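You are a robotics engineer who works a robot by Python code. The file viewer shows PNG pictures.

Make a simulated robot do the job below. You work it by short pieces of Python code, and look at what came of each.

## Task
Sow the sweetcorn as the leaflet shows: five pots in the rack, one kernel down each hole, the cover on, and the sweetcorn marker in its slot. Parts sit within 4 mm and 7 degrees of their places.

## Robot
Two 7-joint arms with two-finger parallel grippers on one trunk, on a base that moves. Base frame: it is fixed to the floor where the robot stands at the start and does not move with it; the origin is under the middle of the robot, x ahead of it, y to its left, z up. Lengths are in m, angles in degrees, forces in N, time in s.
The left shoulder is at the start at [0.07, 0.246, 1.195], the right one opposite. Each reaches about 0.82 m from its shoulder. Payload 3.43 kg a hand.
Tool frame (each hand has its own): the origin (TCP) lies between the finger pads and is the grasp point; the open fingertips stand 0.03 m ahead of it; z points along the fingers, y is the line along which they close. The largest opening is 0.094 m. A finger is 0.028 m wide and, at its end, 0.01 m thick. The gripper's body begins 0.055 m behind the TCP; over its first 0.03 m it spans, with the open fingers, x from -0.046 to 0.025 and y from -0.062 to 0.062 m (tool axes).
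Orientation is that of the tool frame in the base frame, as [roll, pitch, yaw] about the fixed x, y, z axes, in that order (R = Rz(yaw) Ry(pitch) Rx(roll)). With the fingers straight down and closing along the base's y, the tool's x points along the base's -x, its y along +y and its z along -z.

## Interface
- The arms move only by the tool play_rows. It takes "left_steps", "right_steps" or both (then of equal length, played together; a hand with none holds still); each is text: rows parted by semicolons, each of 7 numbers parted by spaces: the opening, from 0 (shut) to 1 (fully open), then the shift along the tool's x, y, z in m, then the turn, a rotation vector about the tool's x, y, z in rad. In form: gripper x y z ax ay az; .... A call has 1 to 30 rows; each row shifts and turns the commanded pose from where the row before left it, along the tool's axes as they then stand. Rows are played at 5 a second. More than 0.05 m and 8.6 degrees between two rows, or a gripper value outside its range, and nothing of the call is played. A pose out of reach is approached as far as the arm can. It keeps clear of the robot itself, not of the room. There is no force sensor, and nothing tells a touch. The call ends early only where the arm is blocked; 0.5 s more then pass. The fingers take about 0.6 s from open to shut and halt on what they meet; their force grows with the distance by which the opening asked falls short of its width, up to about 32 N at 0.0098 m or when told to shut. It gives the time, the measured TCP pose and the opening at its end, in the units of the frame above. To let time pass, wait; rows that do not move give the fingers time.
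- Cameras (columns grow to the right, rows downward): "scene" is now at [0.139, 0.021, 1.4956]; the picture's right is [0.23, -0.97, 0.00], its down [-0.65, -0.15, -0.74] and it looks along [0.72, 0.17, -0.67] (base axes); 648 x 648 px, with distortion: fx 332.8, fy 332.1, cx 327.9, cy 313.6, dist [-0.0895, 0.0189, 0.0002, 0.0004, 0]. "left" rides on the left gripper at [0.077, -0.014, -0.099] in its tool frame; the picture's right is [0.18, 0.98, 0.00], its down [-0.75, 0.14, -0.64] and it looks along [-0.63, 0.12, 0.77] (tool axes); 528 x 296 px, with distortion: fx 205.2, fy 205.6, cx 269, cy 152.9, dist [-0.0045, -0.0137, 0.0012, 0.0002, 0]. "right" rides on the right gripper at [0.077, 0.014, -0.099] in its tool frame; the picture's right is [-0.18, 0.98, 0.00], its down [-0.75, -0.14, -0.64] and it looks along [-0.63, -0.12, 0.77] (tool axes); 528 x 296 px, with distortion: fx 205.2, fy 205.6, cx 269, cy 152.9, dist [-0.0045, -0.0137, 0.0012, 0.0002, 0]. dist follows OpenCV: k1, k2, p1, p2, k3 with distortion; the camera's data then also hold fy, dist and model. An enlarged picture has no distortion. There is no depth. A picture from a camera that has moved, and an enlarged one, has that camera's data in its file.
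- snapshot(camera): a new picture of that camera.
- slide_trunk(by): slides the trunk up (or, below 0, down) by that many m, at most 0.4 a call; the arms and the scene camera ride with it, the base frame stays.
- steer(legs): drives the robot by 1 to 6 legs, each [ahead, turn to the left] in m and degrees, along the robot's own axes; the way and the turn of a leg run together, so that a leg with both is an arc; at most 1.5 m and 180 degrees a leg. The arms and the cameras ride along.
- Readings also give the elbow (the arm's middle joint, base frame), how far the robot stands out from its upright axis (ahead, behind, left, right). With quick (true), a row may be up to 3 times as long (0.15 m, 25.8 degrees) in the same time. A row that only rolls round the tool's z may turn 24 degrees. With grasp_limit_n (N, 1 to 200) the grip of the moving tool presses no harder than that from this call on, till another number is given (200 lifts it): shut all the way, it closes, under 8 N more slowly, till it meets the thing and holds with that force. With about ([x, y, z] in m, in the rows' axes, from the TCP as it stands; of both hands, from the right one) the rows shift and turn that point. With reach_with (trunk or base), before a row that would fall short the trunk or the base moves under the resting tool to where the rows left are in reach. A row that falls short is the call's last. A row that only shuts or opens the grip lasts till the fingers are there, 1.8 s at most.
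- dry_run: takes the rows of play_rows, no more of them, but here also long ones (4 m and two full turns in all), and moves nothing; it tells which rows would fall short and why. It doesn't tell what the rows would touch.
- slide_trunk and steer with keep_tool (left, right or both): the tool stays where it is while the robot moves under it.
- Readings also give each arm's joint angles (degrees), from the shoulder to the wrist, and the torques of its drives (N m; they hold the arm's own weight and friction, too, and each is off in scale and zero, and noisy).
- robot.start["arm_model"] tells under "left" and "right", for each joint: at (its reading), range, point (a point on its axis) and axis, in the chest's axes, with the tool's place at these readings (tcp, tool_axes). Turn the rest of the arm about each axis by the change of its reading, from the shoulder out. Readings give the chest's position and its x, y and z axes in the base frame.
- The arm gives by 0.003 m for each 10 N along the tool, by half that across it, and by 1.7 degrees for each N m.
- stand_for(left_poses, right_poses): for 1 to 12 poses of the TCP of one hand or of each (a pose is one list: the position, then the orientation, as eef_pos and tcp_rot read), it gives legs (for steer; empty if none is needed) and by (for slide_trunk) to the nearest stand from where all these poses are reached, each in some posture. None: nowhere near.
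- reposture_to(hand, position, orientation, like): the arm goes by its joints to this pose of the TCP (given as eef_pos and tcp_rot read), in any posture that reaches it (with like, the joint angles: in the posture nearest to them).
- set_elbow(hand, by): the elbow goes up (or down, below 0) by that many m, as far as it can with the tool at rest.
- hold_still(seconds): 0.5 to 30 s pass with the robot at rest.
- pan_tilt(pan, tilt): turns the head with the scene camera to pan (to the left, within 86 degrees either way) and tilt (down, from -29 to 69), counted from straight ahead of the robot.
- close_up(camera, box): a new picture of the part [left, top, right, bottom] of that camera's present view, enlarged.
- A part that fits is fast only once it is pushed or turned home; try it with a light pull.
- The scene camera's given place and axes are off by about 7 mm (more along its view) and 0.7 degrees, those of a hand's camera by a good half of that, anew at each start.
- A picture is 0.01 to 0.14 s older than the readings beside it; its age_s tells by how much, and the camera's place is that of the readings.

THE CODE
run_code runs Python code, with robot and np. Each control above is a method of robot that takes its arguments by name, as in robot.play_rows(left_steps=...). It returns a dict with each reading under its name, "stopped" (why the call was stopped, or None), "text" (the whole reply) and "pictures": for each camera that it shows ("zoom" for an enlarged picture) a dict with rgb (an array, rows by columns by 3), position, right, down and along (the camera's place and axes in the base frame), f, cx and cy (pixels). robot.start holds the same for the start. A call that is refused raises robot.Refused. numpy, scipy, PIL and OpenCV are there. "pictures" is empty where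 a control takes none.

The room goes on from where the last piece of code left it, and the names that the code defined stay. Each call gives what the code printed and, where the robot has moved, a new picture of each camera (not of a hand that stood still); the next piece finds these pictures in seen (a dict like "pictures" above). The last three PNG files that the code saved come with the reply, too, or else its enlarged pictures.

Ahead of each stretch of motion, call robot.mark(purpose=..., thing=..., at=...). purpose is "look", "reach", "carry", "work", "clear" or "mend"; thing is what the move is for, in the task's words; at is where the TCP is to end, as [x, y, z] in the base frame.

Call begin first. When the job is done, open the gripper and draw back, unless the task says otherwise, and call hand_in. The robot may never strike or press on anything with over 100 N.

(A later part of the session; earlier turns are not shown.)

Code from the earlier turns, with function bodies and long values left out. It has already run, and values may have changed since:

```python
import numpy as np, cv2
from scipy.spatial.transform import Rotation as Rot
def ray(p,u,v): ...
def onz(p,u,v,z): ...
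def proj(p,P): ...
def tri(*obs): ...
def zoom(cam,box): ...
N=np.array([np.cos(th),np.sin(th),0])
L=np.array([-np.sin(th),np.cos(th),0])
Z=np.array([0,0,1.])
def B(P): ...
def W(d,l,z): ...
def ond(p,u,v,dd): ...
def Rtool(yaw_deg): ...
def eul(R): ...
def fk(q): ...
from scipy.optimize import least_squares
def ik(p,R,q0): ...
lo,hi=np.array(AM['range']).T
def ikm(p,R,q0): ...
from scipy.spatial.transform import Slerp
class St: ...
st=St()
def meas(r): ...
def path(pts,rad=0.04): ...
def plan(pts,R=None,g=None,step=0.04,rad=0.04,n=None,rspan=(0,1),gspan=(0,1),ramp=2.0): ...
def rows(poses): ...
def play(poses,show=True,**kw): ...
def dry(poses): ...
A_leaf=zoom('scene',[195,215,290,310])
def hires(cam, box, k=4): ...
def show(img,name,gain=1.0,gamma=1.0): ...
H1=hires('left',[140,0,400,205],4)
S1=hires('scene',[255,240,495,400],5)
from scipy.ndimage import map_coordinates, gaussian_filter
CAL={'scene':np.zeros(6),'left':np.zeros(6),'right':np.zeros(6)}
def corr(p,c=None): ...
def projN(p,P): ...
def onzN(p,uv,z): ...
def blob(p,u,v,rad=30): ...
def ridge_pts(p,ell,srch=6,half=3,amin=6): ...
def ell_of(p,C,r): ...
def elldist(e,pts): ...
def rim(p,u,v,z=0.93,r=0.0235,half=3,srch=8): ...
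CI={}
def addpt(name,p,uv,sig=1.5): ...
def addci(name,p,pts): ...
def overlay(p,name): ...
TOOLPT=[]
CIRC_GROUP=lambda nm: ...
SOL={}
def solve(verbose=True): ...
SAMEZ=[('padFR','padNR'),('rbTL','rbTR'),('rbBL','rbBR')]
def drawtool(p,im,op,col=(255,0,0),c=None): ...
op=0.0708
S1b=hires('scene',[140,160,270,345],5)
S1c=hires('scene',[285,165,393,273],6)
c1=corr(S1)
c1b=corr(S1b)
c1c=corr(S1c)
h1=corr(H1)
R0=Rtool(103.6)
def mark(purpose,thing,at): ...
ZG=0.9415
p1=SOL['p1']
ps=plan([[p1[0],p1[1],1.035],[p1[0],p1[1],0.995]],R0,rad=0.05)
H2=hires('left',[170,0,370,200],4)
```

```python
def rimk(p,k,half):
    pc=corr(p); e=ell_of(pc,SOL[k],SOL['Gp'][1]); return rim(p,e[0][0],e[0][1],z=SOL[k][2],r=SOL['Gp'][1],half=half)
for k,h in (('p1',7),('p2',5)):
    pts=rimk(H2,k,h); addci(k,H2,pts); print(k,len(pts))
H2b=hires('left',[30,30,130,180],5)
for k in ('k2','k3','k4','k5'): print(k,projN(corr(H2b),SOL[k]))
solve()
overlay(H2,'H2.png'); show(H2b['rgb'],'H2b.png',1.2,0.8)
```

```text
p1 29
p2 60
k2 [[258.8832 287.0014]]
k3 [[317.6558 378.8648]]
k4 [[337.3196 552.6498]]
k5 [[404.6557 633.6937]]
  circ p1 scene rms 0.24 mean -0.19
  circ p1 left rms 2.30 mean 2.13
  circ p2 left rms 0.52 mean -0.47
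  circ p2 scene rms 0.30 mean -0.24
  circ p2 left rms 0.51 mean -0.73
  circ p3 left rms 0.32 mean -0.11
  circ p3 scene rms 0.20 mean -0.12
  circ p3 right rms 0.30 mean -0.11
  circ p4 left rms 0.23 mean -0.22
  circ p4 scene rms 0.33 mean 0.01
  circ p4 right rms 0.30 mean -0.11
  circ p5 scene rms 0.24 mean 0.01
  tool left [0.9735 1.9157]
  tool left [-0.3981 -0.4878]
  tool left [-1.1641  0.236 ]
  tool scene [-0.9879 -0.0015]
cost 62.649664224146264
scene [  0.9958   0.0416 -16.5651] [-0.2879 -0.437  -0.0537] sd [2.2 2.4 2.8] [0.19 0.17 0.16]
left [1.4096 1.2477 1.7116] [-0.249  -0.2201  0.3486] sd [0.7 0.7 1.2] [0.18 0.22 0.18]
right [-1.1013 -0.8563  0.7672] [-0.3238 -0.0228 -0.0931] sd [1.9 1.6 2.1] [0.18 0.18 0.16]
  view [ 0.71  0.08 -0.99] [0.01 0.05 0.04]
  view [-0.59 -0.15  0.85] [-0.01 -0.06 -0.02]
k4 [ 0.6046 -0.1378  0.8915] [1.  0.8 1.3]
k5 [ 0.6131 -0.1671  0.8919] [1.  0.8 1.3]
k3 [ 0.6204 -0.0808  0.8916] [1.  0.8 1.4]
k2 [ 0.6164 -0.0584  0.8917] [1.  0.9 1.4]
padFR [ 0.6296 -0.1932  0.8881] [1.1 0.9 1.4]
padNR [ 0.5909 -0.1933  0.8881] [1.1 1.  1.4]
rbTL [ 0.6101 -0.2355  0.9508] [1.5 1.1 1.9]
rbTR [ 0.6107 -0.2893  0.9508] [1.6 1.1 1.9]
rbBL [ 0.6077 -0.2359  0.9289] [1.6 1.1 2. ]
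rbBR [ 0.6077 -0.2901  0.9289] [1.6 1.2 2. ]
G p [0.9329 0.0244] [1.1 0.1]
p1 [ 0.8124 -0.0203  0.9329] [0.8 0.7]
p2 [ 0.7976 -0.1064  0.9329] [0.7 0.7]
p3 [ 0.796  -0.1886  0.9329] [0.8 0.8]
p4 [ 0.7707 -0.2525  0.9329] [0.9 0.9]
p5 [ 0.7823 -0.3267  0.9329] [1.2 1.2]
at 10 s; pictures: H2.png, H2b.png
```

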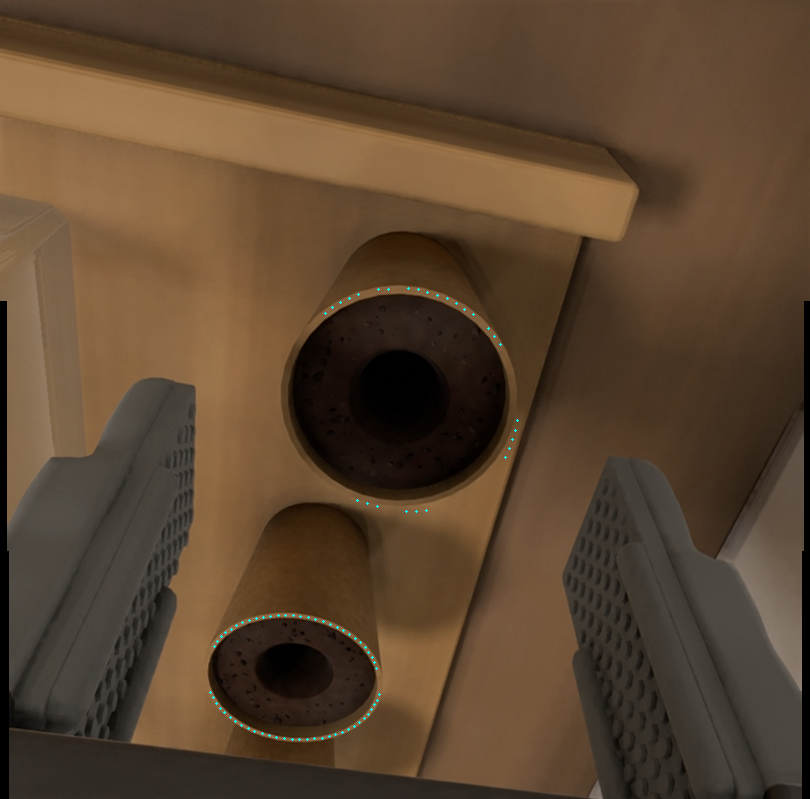

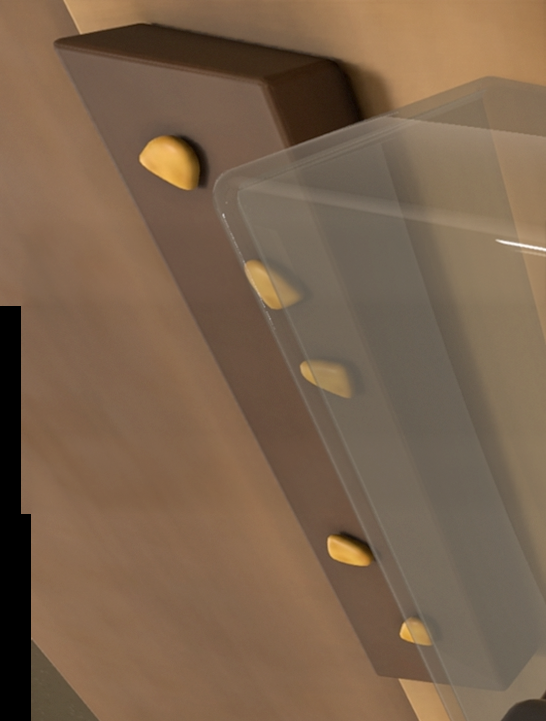

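```python
p,pts=CI['p1'][-1]; CI['p1'][-1]=(p,np.vstack([pts[pts[:,1]<360],[[285.5,393],[400,501.5],[513.5,400],[285.5,393],[400,501.5],[513.5,400]]]))
def sub(p,parent):
    # express a pixel of another enlargement of the same view in the parent's pixels
    return lambda u,v: np.array([parent['cx']+(u-p['cx'])/p['f']*parent['f'],parent['cy']+(v-p['cy'])/p['f']*parent['f']])
m=sub(H2b,H2)
for k,uv in {'k1':(171,162),'k2':(272,285),'k3':(328,378),'k4':(349,550),'k5':(416,632)}.items(): addpt(k,H2,m(*uv),1.2)
addpt('k1',S1,blob(S1,192,523),1.0)
addpt('padNR',H2,m(378,676),2.5); addpt('padFR',H2,m(503,690),2.5)
addpt('padNL',H2,m(54,43),2); addpt('padNL',S1,(141,552),2); addpt('padFL',H2,m(266,81),2); addpt('padFL',S1,(162,479),2)
SAMEZ+= [('padNL','padFL'),('padNL','padNR')]
solve()
```

```text
circ p1 scene rms 0.50 mean 0.05
  circ p1 left rms 0.64 mean -0.04
  circ p2 left rms 0.52 mean -0.02
  circ p2 scene rms 0.26 mean 0.27
  circ p2 left rms 0.44 mean -0.11
  circ p3 left rms 0.31 mean -0.08
  circ p3 scene rms 0.19 mean 0.04
  circ p3 right rms 0.33 mean -0.00
  circ p4 left rms 0.24 mean -0.16
  circ p4 scene rms 0.29 mean 0.11
  circ p4 right rms 0.31 mean 0.01
  circ p5 scene rms 0.23 mean 0.13
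  tool left [1.4112 2.4011]
  tool left [-1.1014 -0.9271]
  tool left [-1.2189  0.0423]
  tool scene [-0.8675 -0.8944]
cost 23.381258362865402
scene [  2.0452  -1.1384 -16.7587] [-0.4206 -0.5448  0.0382] sd [2.2 2.2 2.6] [0.18 0.16 0.15]
left [1.7287 2.061  1.4191] [ 0.04   -0.3521  0.439 ] sd [0.7 0.6 1.1] [0.14 0.19 0.17]
right [-0.6974 -0.9523  0.6582] [-0.2259 -0.0824 -0.1039] sd [1.8 1.6 2.1] [0.17 0.18 0.15]
  view [ 0.53 -0.04 -0.08] [-0.    0.05  0.01]
  view [-0.4   0.    0.02] [ 0.01 -0.07  0.01]
k4 [ 0.6042 -0.1373  0.891 ] [0.9 0.8 1.2]
k5 [ 0.6127 -0.1667  0.8914] [0.9 0.8 1.2]
k3 [ 0.6198 -0.0805  0.8914] [0.9 0.8 1.2]
k2 [ 0.616  -0.058   0.8913] [0.9 0.8 1.2]
padFR [ 0.629  -0.1928  0.8877] [1.  0.9 1.3]
padNR [ 0.5906 -0.193   0.8876] [1.1 1.  1.3]
rbTL [ 0.6094 -0.2353  0.9507] [1.5 1.1 1.8]
rbTR [ 0.61   -0.2891  0.9508] [1.6 1.1 1.8]
rbBL [ 0.607  -0.2357  0.9288] [1.5 1.1 1.9]
rbBR [ 0.6069 -0.2898  0.9288] [1.6 1.1 1.9]
k1 [ 0.6067 -0.0331  0.8913] [0.9 0.8 1.2]
padNL [ 0.5915 -0.0146  0.8876] [1.1 0.9 1.3]
padFL [ 0.6297 -0.0145  0.8876] [1.  0.8 1.3]
G p [0.9323 0.0243] [1.1 0.1]
p1 [ 0.812  -0.0196  0.9323] [0.7 0.6]
p2 [ 0.7974 -0.1064  0.9323] [0.7 0.6]
p3 [ 0.7954 -0.1884  0.9323] [0.8 0.7]
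p4 [ 0.77   -0.2521  0.9323] [0.9 0.9]
p5 [ 0.7814 -0.3264  0.9323] [1.1 1.1]
at 10 s; pictures: none, as the robot has not moved
```

```python
ZG=0.940
def grip(g,**kw): return play([(st.p.copy(),st.R.copy(),g)],**kw)
p1=SOL['p1']
mark('reach','pot',[p1[0],p1[1],ZG])
play(plan([[p1[0],p1[1],ZG+0.0008]],step=0.025))
r=grip(0.0,grasp_limit_n=10)
G1=hires('left',[200,60,340,200],4); show(G1['rgb'],'G1.png',1.3,0.8)
```

```text
t 11.5 stop None cmd [ 0.812  -0.0196  0.9408] err mm [-0.2048 -0.2973 -0.7   ] rot err [-0.02  0.1   0.2 ] open 0.0708 q [125.5, 62.4, 30.3, 85.1, -48.4, -77.2, -26.7] elbow [0.5619 0.1639 1.2621]
t 16.6 stop None cmd [ 0.812  -0.0196  0.9408] err mm [-0.1343 -0.0057 -0.4   ] rot err [-0.1  -0.02  0.2 ] open 0.0 q [125.8, 62.5, 30.0, 85.2, -48.5, -77.0, -26.9] elbow [0.5619 0.1639 1.2621]
at 17 s; pictures: scene, left, G1.png
```

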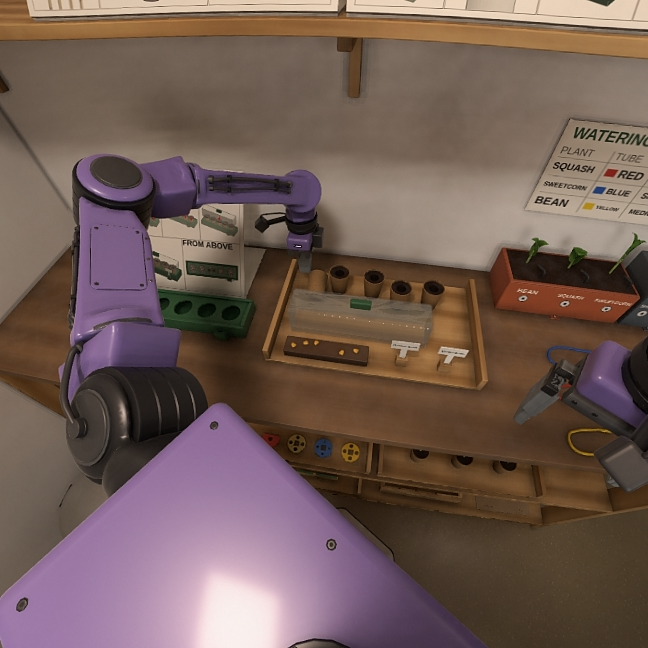

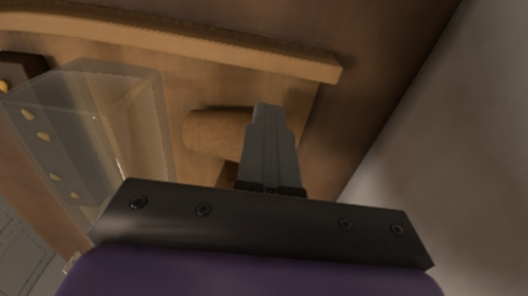

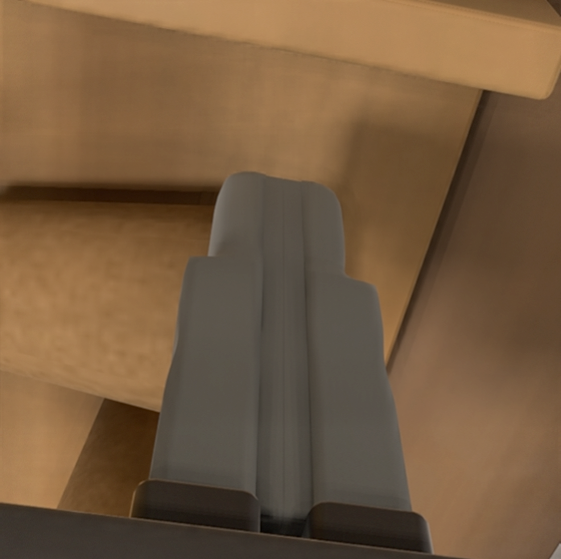

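```python
print(st.r['text'])
M1=hires('scene',[260,215,368,323],6); show(M1['rgb'],'M1.png',1.3,0.8)
M2=hires('left',[150,50,340,200],4); show(M2['rgb'],'M2.png',1.3,0.8)
```

```text
time_s: 16.6
left_eef_pos: [0.7937, 0.1718, 0.9404]
left_tcp_rot: [180.0, 0.1, 103.8]
left_opening: 0.0
left_joint angles: [125.8, 62.5, 30.0, 85.2, -48.5, -77.0, -26.9]
left_joint torques: [13.35, -5.6, 6.73, -3.91, 0.04, 0.18, -0.01]
left_elbow: [0.5076, 0.2914, 1.2621]
right_eef_pos: [0.4659, -0.3087, 1.1687]
right_tcp_rot: [-180.0, -0.1, 162.2]
right_opening: 0.0943
right_joint angles: [169.6, 21.0, 42.4, 121.6, -2.1, -79.1, 74.3]
right_joint torques: [5.37, 1.57, 2.45, -5.81, 0.08, -0.01, 0.04]
right_elbow: [0.1953, -0.4771, 1.4638]
left joints allow a turn about the tool's z of: [150.0, -260.0]
trunk travel left (down, up): [-0.776, 0.064]
robot x, y, heading: [0.1621, -0.118, -17.7]
stands out: [0.57, 0.272, 0.568, 0.403]
chest position: [0.1618, -0.119, 1.1968]
chest axes: [[0.9521, -0.3059, -0.0001], [0.3059, 0.9521, -0.0001], [0.0001, 0.0001, 1.0]]
head pan, tilt: [40.1, 52.1]
at 17 s; pictures: M1.png, M2.png
```

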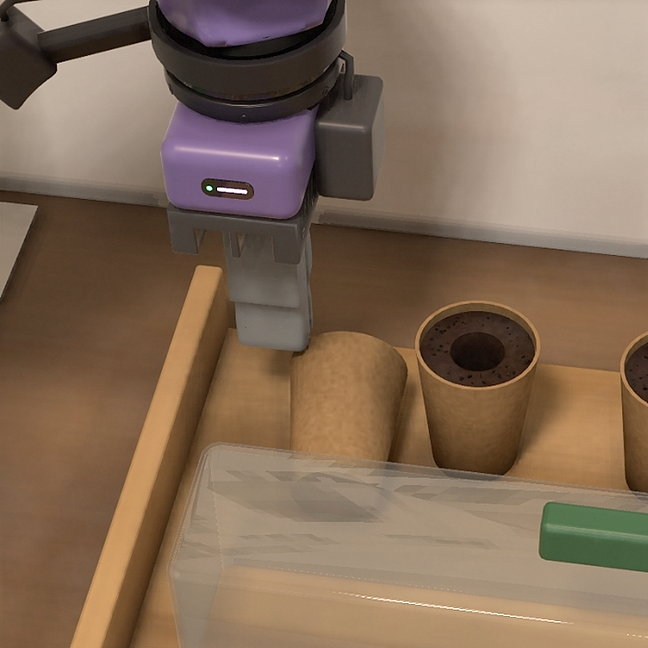

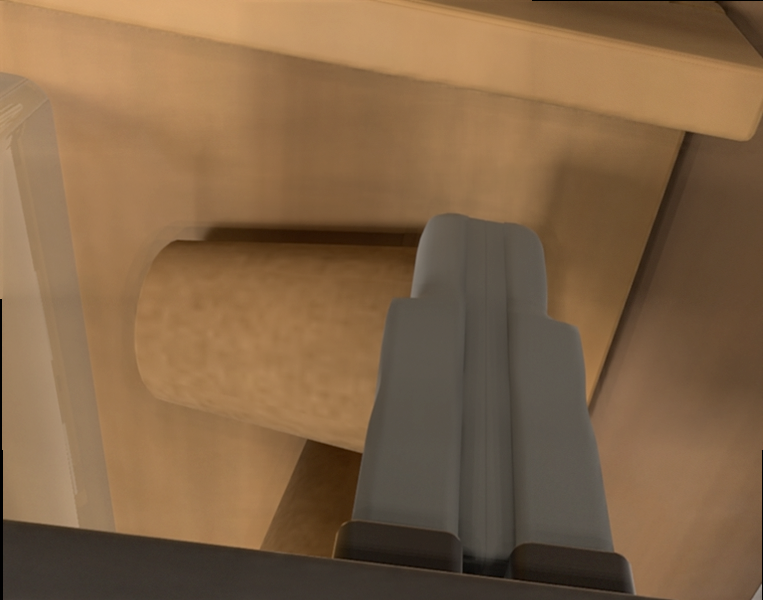

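```python
import os
fs=sorted(f for f in os.listdir('.') if f.endswith('.png') and 'zoom' not in f); print(fs)
m1=corr(M1); m2=corr(M2)
pts=rimk(M1,'p2',3); Q=onzN(m1,pts,SOL['p2'][2])
def circfit(Q):
    s=least_squares(lambda x:np.hypot(Q[:,0]-x[0],Q[:,1]-x[1])-x[2],[*Q[:,:2].mean(0),0.024],loss='soft_l1',f_scale=0.0003); return np.r_[s.x[:2],Q[0,2]],s.x[2]
c,rr=circfit(Q); print('pot2 now',B(c),rr,'before',B(SOL['p2']))
```

```text
['G1.png', 'H1.png', 'H2.png', 'H2b.png', 'M1.png', 'M2.png', 'R1.png', 'S1.png', 'S1b.png', 'S1c.png']
pot2 now [ 0.7976 -0.1062  0.9323] 0.024336469850594813 before [ 0.7974 -0.1064  0.9323]
at 17 s; pictures: none, as the robot has not moved
```

```python
RES=[]
_play=play
def play(poses,show=True,**kw):
    r=_play(poses,show,**kw); RES.append(r); return r
p2=SOL['p2']
mark('mend','pot',[p2[0],p2[1],0.99])
ps=plan([[st.p[0],st.p[1],0.995],[p2[0],p2[1],0.995]],g=0.68,rad=0.035,gspan=(0.35,0.9),step=0.03)
r=play(ps)
H3=hires('left',[170,0,370,200],4); show(H3['rgb'],'H3.png',1.3,0.8)
M3=hires('scene',[260,215,368,323],6); show(M3['rgb'],'M3.png',1.3,0.8)
```

```text
t 18.5 stop None cmd [ 0.7974 -0.1064  0.995 ] err mm [-0.6067  0.1981 -0.8   ] rot err [-0.17 -0.14  0.2 ] open 0.064 q [128.0, 51.7, 33.6, 86.5, -41.2, -81.0, -16.9] elbow [0.5717 0.1168 1.2961]
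at 19 s; pictures: scene, left, H3.png, M3.png
```

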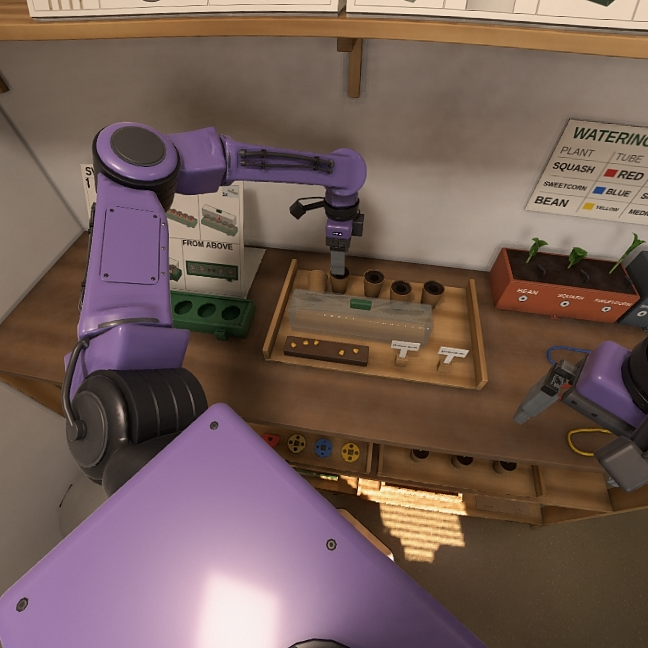

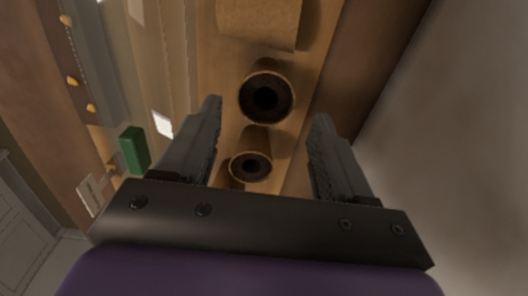

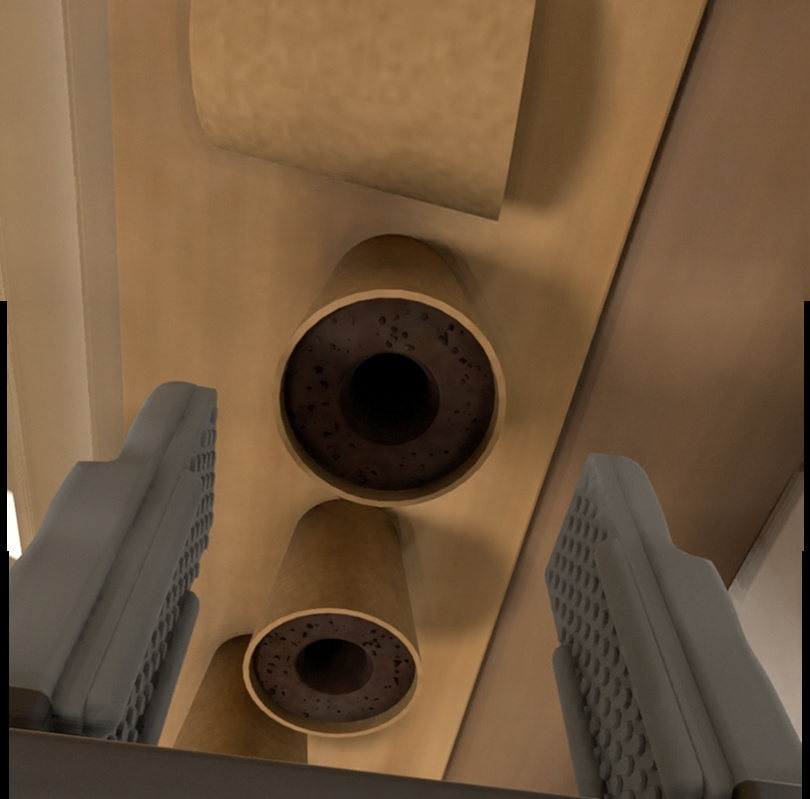

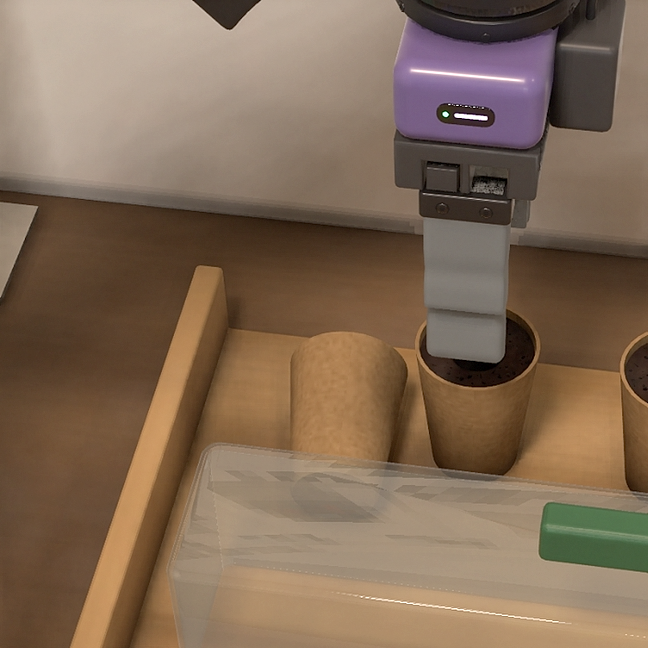

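```python
pts=rimk(H3,'p3',5); addci('p3',H3,pts)
pts=rimk(H3,'p2',7); addci('p2',H3,np.vstack([pts[pts[:,1]<365]]+[[[281.5,396],[392,503.5],[503,402]]]*2))
solve(False); print({k:B(SOL[k]) for k in CI},CAL['left'],[v.get('dv') for v in (H1,H2,H3)])
h3=corr(H3); m3=corr(M3)
print('lying pot edge',B(onz(h3,499,219,0.893)),B(onz(h3,215,146,0.886)))
p2=SOL['p2']; ZG=0.934
mark('reach','pot',[p2[0],p2[1],ZG])
r=play(plan([[p2[0]+0.0003,p2[1],ZG+0.0007]],step=0.02))
G2=hires('left',[190,60,350,200],4); show(G2['rgb'],'G2.png',1.3,0.8)
M4=hires('scene',[285,215,393,323],6); show(M4['rgb'],'M4.png',1.3,0.8)
```

```text
{'p1': array([ 0.8115, -0.0196,  0.9326]), 'p2': array([ 0.7969, -0.1061,  0.9326]), 'p3': array([ 0.7949, -0.1882,  0.9326]), 'p4': array([ 0.7696, -0.2516,  0.9326]), 'p5': array([ 0.781 , -0.3258,  0.9326])} [ 0.0019  0.0024  0.0017  0.0033 -0.0071  0.0063] [array([ 0.0004,  0.    , -0.0004, -0.0004,  0.0009,  0.0002]), array([-0.0007,  0.0001, -0.0001, -0.    , -0.0019,  0.    ]), array([ 0.0002, -0.0001,  0.0004,  0.0007,  0.0004,  0.    ])]
lying pot edge [ 0.8163 -0.0746  0.893 ] [ 0.7503 -0.0727  0.886 ]
t 20.0 stop None cmd [ 0.7972 -0.1062  0.9347] err mm [ 0.8235  0.1424 -0.9   ] rot err [-0.1  -0.02  0.1 ] open 0.064 q [120.3, 50.5, 33.6, 85.0, -45.4, -72.6, -19.6] elbow [0.5845 0.1073 1.2719]
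at 20 s; pictures: scene, left, G2.png, M4.png
```

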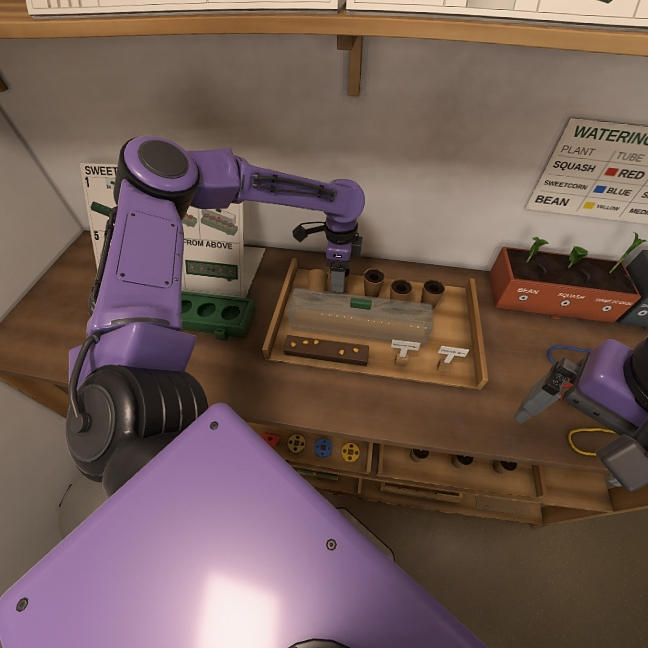

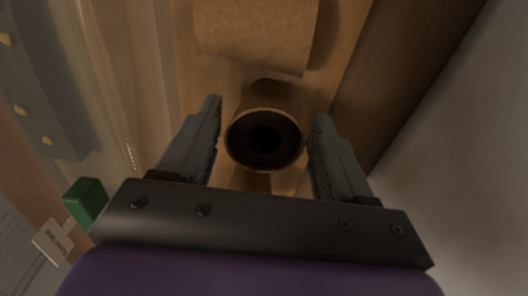

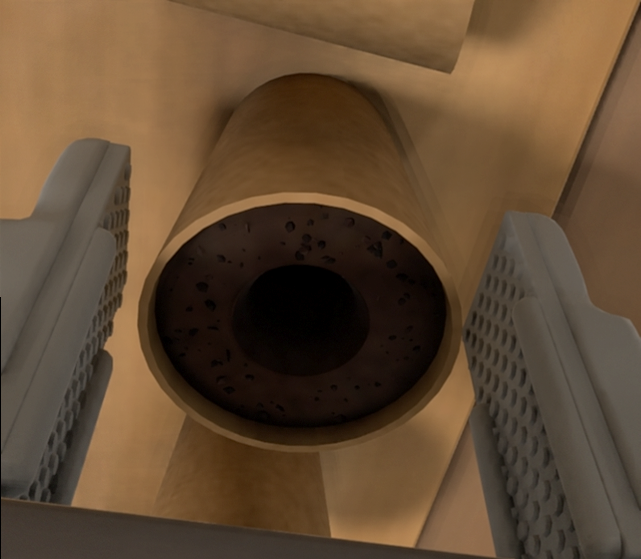

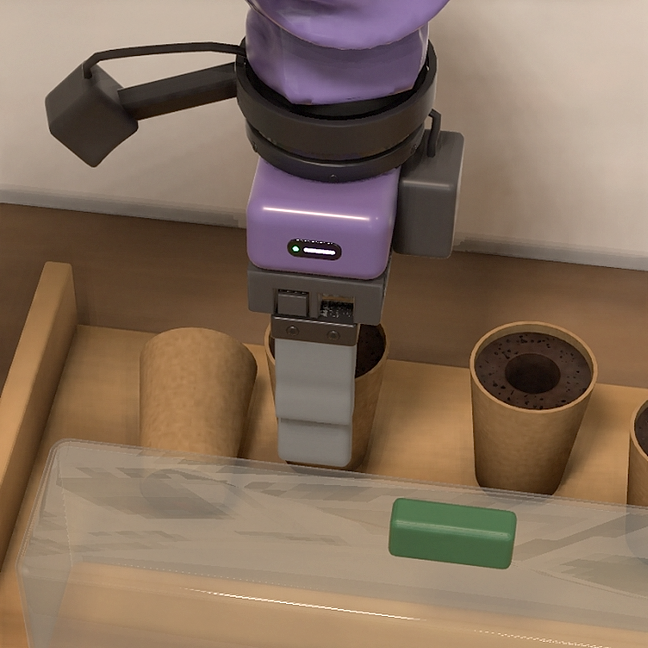

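```python
g2=corr(G2)
uv=np.array([[139,320],[463,330],[302,192],[300,452],[186,226],[420,230],[184,412],[420,412]])
Q=onzN(g2,uv,0.9326); c,rr=circfit(Q); tp,tR=G2['tcp']; print('rim outer',B(c),rr,'in tool',tR.T@(c-tp))
OPN=0.094
ps=[(st.p.copy(),st.R.copy(),x/OPN) for x in (0.056,0.0515,0.0475,0.0475)]
r=play(ps)
print(r['left_opening'])
G3=hires('left',[190,60,350,200],4); show(G3['rgb'],'G3.png',1.3,0.8)
M5=hires('scene',[285,215,393,323],6); show(M5['rgb'],'M5.png',1.3,0.8)
```

```text
rim outer [ 0.7963 -0.1057  0.9326] 0.02515050244454034 in tool [ 0.0004 -0.0018  0.0012]
t 21.9 stop None cmd [ 0.7972 -0.1062  0.9347] err mm [ 1.1856  0.3634 -0.6   ] rot err [-0.12  0.07  0.1 ] open 0.0493 q [120.3, 50.5, 33.6, 84.8, -45.2, -72.7, -19.8] elbow [0.5845 0.1073 1.2719]
0.0493
at 22 s; pictures: scene, left, G3.png, M5.png
```

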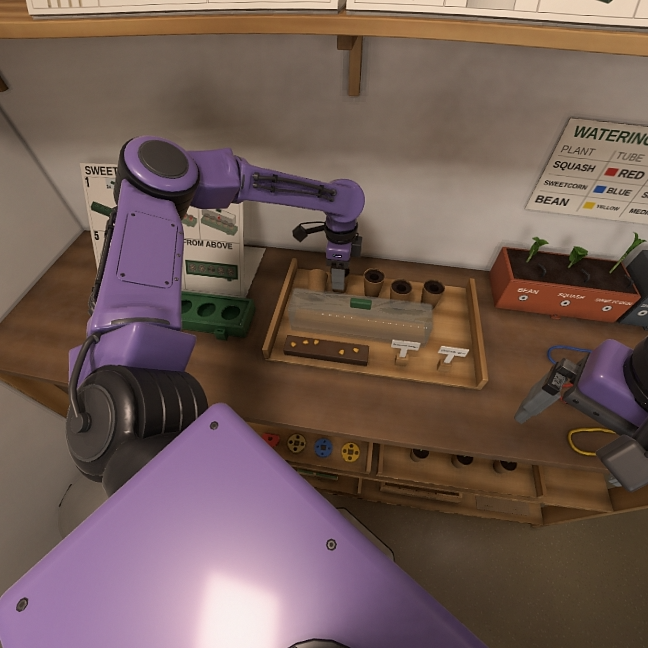

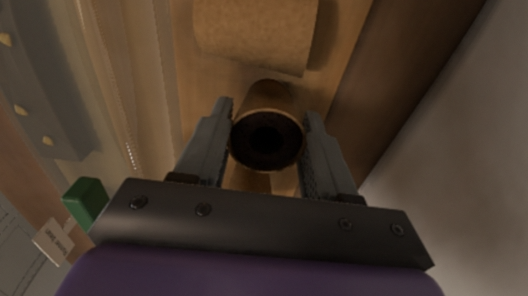

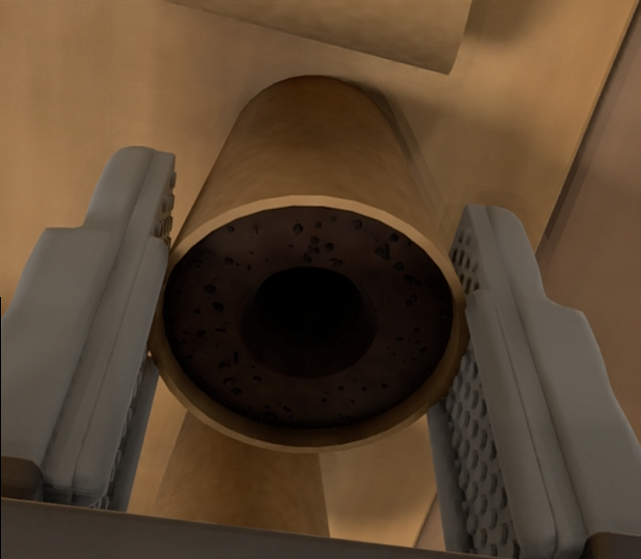

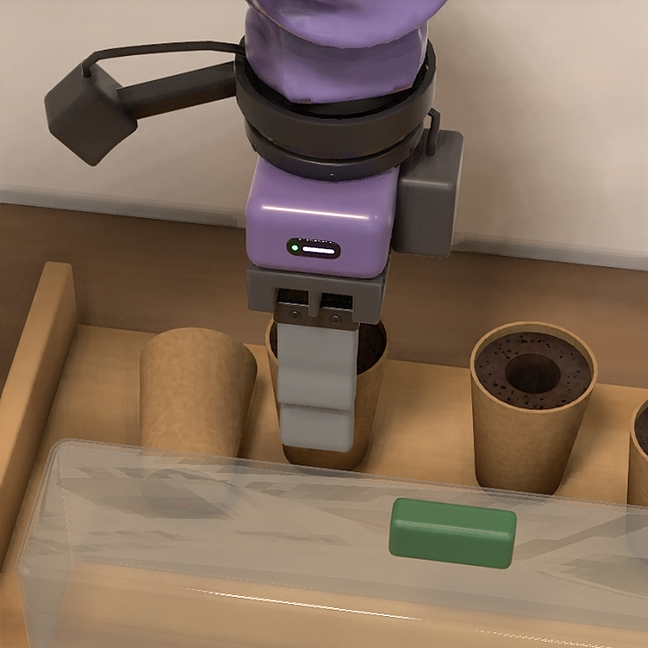

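```python
def chest():
    r=st.r; return np.array(r['chest position']),np.array(r['chest axes']).T
def track(poses,q,verbose=False):
    c,Rb=chest(); worst=999; mid=(lo+hi)/2; half=(hi-lo)/2
    for p,R in poses:
        q0=q.copy(); pl,Rl=Rb.T@(p-c),Rb.T@R
        def f(q):
            pp,RR,_=fk(q); return np.r_[(pp-pl)*1000,Rot.from_matrix(RR@Rl.T).as_rotvec()*300,(q-q0)*0.01,((q-mid)/half)**5*0.2]
        s=least_squares(f,np.clip(q0,lo+.5,hi-.5),bounds=(lo,hi)); q=s.x; m=np.min(np.minimum(q-lo,hi-q)); worst=min(worst,m)
        if verbose: print(np.round(q),round(np.linalg.norm(s.fun[:6]),1),B(Rb@fk(q)[2][3]+c))
    return q,worst,np.linalg.norm(s.fun[:6]),B(Rb@fk(q)[2][3]+c)
def interp(a,b,n=10):
    sl=Slerp([0,1],Rot.from_matrix([a[1],b[1]])); return [(a[0]+(b[0]-a[0])*t,sl(t).as_matrix()) for t in np.linspace(0,1,n+1)[1:]]
q0=np.array(st.r['left_joint angles'])
Rg=Rtool(13.6); A=(st.p,st.R); Bp=(W(0.8,-0.05,1.0),Rg)
q1,w,e,el=track(interp(A,Bp),q0); print('grasp',q1.round(),w,e,el)
Rup=Rot.from_rotvec(-L*np.radians(80)).as_matrix()@Rg; print(B(Rup[:,0]),B(Rup[:,2]))
for l in (0.128,0.188,0.248,0.308,0.368):
    for yaw in (0,25):
        Ry=Rot.from_rotvec(Z*np.radians(yaw)).as_matrix()@Rup
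        q2,w,e,el=track(interp(Bp,(W(0.668,l,0.99),Ry))+[(W(0.668,l,0.915),Ry)],q1); print(l,yaw,q2.round(),round(w),round(e,2),el)
print('wall',B(onz(corr(S1),600,95,0.8597)),B(onz(corr(S1),1100,155,0.8597)),B(onz(corr(S1),150,55,0.8597)))
```

```text
grasp [ 123.   66.   47.   89.  -49.  -93. -104.] 46.713995376741465 0.00025765096852267363 [0.5578 0.174  1.2519]
[0.1736 0.     0.9848] [ 0.9848  0.     -0.1736]
0.128 0 [ 114.  147.   47.  131. -164.  -28. -119.] 0 97.07 [0.2351 0.2771 1.0821]
0.128 25 [  50.   97.   70.  133. -164. -120.   -3.] 0 0.0 [0.4574 0.2761 1.1918]
0.188 0 [ 109.  147.   50.  120. -164.   -8. -127.] 0 89.28 [0.2292 0.2819 1.099 ]
0.188 25 [  -0.  106.  111.  130. -164. -114.   10.] 0 0.0 [0.4756 0.2592 1.2474]
0.248 0 [ 100.  147.   47.  110. -131.   23. -172.] 0 50.93 [0.2177 0.2879 1.1335]
0.248 25 [ 110.  147.   54.  132. -164.  -60.  -88.] 0 102.96 [0.2305 0.2822 1.0988]
0.308 0 [  98.  147.   48.  105. -131.   27. -172.] 0 23.14 [0.2164 0.2891 1.1415]
0.308 25 [ 108.  147.   58.  121. -164.  -45.  -95.] 0 100.29 [0.2283 0.2847 1.1082]
0.368 0 [  95.  144.   49.   98. -130.   33. -172.] 0 0.0 [0.2264 0.2948 1.1545]
0.368 25 [ 111.  147.   59.  105. -164.  -23. -110.] 0 91.46 [0.2321 0.2828 1.0988]
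wall [ 0.9398 -0.1929  0.8597] [ 0.9323 -0.466   0.8597] [0.9352 0.0676 0.8597]
at 22 s; pictures: none, as the robot has not moved
```

```python
def tilted(az,tilt,camup=True):
    # fingers point along heading az (bench frame, 0 = to the wall), tilt from straight down
    h=np.cos(np.radians(az))*N+np.sin(np.radians(az))*L; t=np.radians(tilt)
    z=h*np.sin(t)-Z*np.cos(t); x=(h*np.cos(t)+Z*np.sin(t))*(1 if camup else -1)
    return np.column_stack([x,np.cross(z,x),z])
for l in (0.128,0.248,0.368):
  for az in (-90,-60,-30,0,30,60,90):
    Ry=tilted(az,72)
    way=[(W(0.8+(0.668-0.8)*t,-0.05+(l+0.05)*t,1.0),tilted(az*min(1,1.5*t),72*t)) for t in np.linspace(0,1,13)[1:]]+[(W(0.668,l,0.915),Ry)]
    q2,w,e,el=track(way,q1); print(l,az,q2.round(),round(w),round(e,2),el)
```

```text
0.128 -90 [ 170.  147.   57.   87.   -2. -164. -172.] 0 92.87 [0.3897 0.1861 0.9652]
0.128 -60 [ 170.  147.   70.   83.  -11. -164. -172.] 0 146.66 [0.3862 0.1911 0.9678]
0.128 -30 [  89.  137.   48.  123. -136.   21. -172.] 0 0.0 [0.2602 0.3061 1.1784]
0.128 0 [ 111.  147.   46.  135. -164.  -36. -114.] 0 65.34 [0.2311 0.2793 1.0906]
0.128 30 [  98.  108.   33.  135. -164. -111.  -22.] 0 0.0 [0.4044 0.2965 1.1587]
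0.128 60 [  35.   85.  104.  125.  -91. -164.   34.] 0 0.09 [0.4984 0.2449 1.152 ]
0.128 90 [ 118.   48.   10.  107.  -55. -126.   35.] 28 0.0 [0.5885 0.1015 1.2612]
0.248 -90 [ 163.  147.   69.   84.    0. -164. -172.] 0 120.57 [0.3649 0.2039 0.9723]
0.248 -60 [ 170.  147.   81.   78.  -15. -164. -172.] 0 98.17 [0.3824 0.1948 0.9695]
0.248 -30 [  71.  130.   55.  104. -147.   47. -164.] 0 0.0 [0.3008 0.3089 1.2336]
0.248 0 [ 102.  147.   54.  116. -164.   -5. -124.] 0 52.12 [0.2206 0.2883 1.1303]
0.248 30 [  -6.  117.  112.  129. -164.  -95.   12.] 0 0.0 [0.4774 0.2409 1.2972]
0.248 60 [  99.  112.   40.  124. -138. -124.  -10.] 10 0.0 [0.3893 0.3006 1.1568]
0.248 90 [  23.   91.  118.  108.  -78. -152.   32.] 0 0.0 [0.4857 0.258  1.1814]
0.368 -90 [ 157.  141.   77.   73.    4. -164. -172.] 0 178.86 [0.3589 0.2353 1.0011]
0.368 -60 [ 170.  147.   91.   75.  -19. -164. -172.] 0 111.77 [0.3781 0.1978 0.9706]
0.368 -30 [ 170.  147.  104.   75.  -29. -164. -172.] 0 121.52 [0.3723 0.2005 0.9713]
0.368 0 [  84.  141.   52.  101. -120.   28. -172.] 0 0.0 [0.2439 0.3027 1.1956]
0.368 30 [ 106.  147.   59.  114. -164.  -40.  -94.] 0 59.04 [0.2257 0.2866 1.1172]
0.368 60 [  97.  127.   48.  114. -160.  -92.  -34.] 4 0.0 [0.3129 0.3095 1.1554]
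0.368 90 [  95.  106.   49.  100. -112. -127.   -2.] 11 0.0 [0.4162 0.2936 1.1687]
at 22 s; pictures: none, as the robot has not moved
```

```python
HOLE={5:W(0.6696,0.1283,0.89)}
for i in range(1,5): HOLE[i]=W(0.6696-0.0007*(5-i),0.1283+0.06*(5-i),0.89)
h=HOLE[1]
mark('carry','pot',[h[0],h[1],0.935])
ps=plan([[st.p[0],st.p[1],1.03],W(0.69,0.07,1.025),[h[0],h[1],1.02],[h[0],h[1],0.993]],rad=[0.05,0.08,0.03],step=0.04)
dry(ps); r=play(ps)
H4=hires('left',[150,0,390,200],4); show(H4['rgb'],'H4.png',1.5,0.75)
S4=hires('scene',[110,235,270,350],5); show(S4['rgb'],'S4.png',1.4,0.8)
```

```text
every row is in reach
t 25.8 stop None cmd [0.6668 0.3683 0.993 ] err mm [ 0.628   1.3234 -1.6   ] rot err [-0.12  0.07  0.1 ] open 0.0493 q [129.4, 126.6, 76.4, 87.0, -62.7, -136.7, -47.4] elbow [0.3517 0.2916 1.0991]
at 26 s; pictures: scene, left, H4.png, S4.png
```

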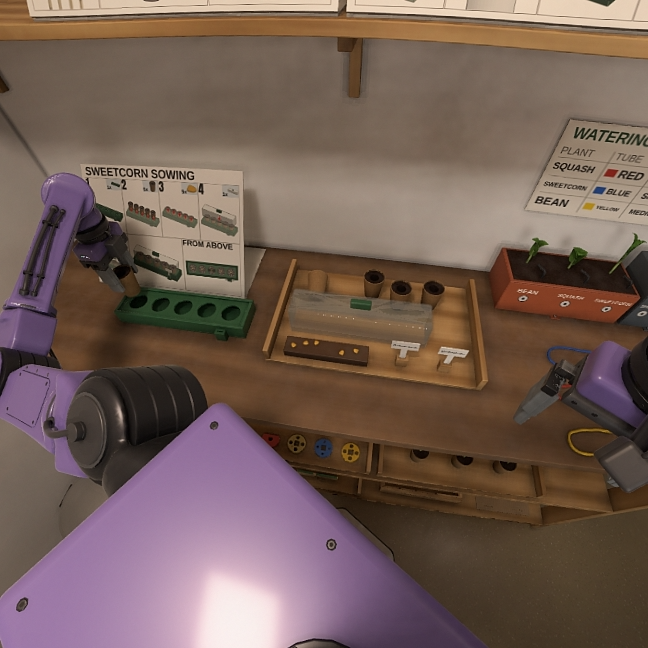

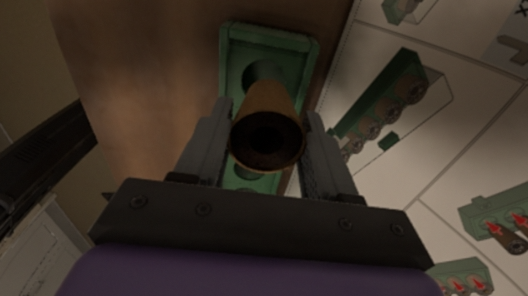

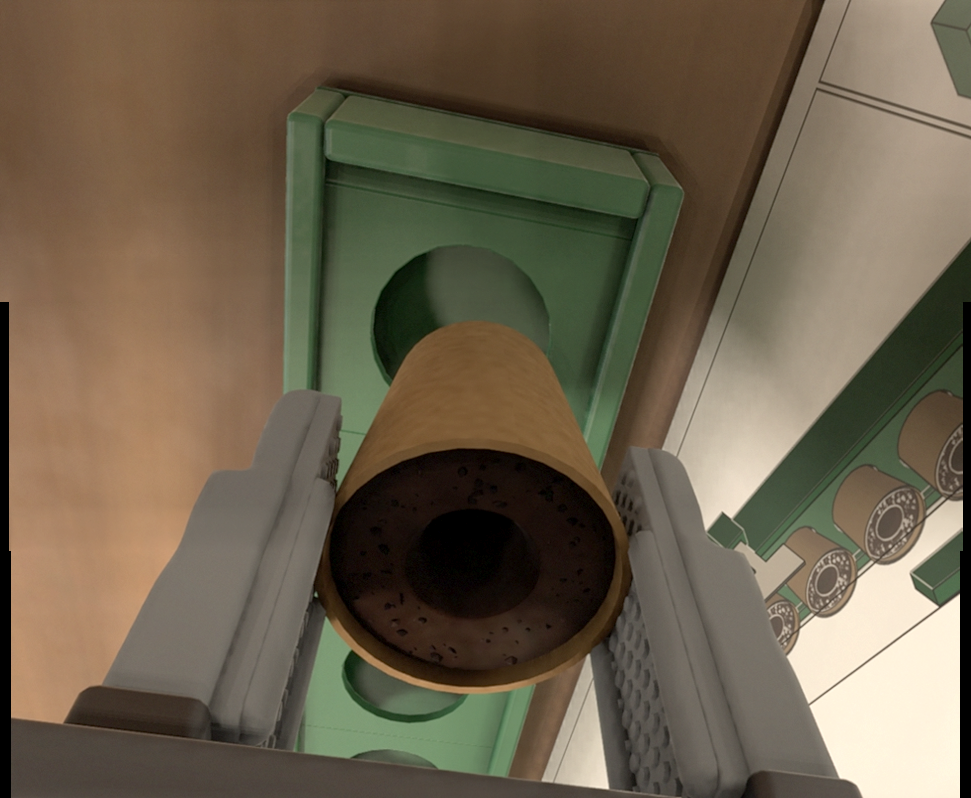

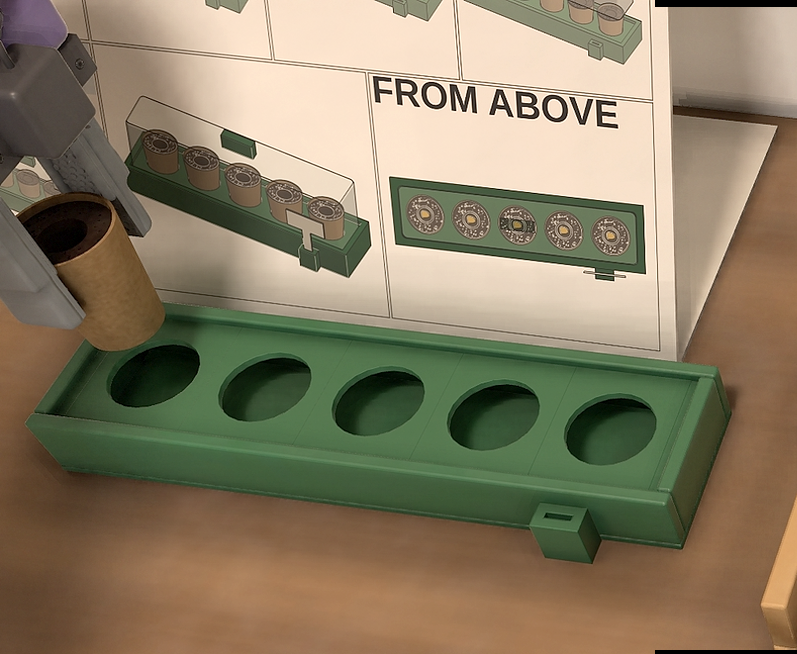

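```python
def edge_pts(p,C,r,srch=8,ch=1,sign=1,amin=3,n=72,mask=None,sig=0.8,first=None):
    # step edges near the projected circle; sign=+1: brighter outside
    pc=corr(p); t=np.linspace(0,2*np.pi,n,endpoint=False); U=np.column_stack([np.cos(t),np.sin(t),0*t])
    P=projN(pc,C+r*U); T=np.roll(P,-1,0)-np.roll(P,1,0); Nn=np.column_stack([T[:,1],-T[:,0]]); Nn/=np.linalg.norm(Nn,axis=1)[:,None]
    Nn*=np.sign(np.sum(Nn*(P-P.mean(0)),1))[:,None]
    g=gaussian_filter(p['rgb'][...,ch].astype(float),sig); o=np.arange(-srch,srch+.01,.25); out=[]
    for q,nn in zip(P,Nn):
        if mask is not None and not mask(q): continue
        f=lambda k: map_coordinates(g,[q[1]+(o+k)*nn[1],q[0]+(o+k)*nn[0]],order=1)
        s=sign*(f(1)-f(-1)); 
        pk=[i for i in range(1,len(o)-1) if s[i]>=s[i-1] and s[i]>s[i+1] and s[i]>max(amin,0.3*s.max())]
        if not pk: continue
        i=pk[-1] if first=='outer' else max(pk,key=lambda j:s[j]); out.append(q+o[i]*nn)
    return np.array(out)
def robust_circle(p,pts,z,tol=0.0004):
    Q=onzN(corr(p),pts,z); c,rr=circfit(Q); k=np.abs(np.hypot(*(Q[:,:2]-c[:2]).T)-rr)<tol; c,rr=circfit(Q[k]); return c,rr,pts[k]
for i,uv in zip(range(1,6),[(153,375),(265,387),(378,401),(493,415),(610,430)]):
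    C=onzN(corr(S4),uv,0.89)[0]
    pts=edge_pts(S4,C,0.0225,5,first='outer',mask=(lambda q:not(q[0]<160 and q[1]<356)))
    c,rr,pts=robust_circle(S4,pts,0.89); print(i,B(c),rr,len(pts)); CI['h%d'%i]=[(S4,pts)]
C=onzN(corr(H4),(462,330),0.89)[0]
pts=edge_pts(H4,C,0.0225,12,first='outer',mask=lambda q:q[1]<345 or (q[0]<420 and q[1]<378)); c,rr,pts=robust_circle(H4,pts,0.89); print('H4 h1',B(c),rr,len(pts)); addci('h1',H4,pts)
C=onzN(corr(H4),(405,675),0.89)[0]
pts=edge_pts(H4,C,0.0225,10,first='outer',mask=lambda q:q[1]>700 or (q[0]<360 and q[1]>665)); print('H4 h2?',B(C),len(pts)); ptsb=pts
overlay(H4,'H4.png'); overlay(S4,'S4.png')
```

```text
1 [0.6699 0.3724 0.89  ] 0.022237269612996227 45
2 [0.6701 0.3121 0.89  ] 0.022300640621514555 70
3 [0.6702 0.2518 0.89  ] 0.022342539294106515 67
4 [0.6704 0.1915 0.89  ] 0.0223033229301495 72
5 [0.6705 0.1312 0.89  ] 0.022325974135335543 70
H4 h1 [0.6644 0.368  0.89  ] 0.02263584707284645 42
H4 h2? [0.6642 0.2482 0.89  ] 32
at 26 s; pictures: H4.png, S4.png
```

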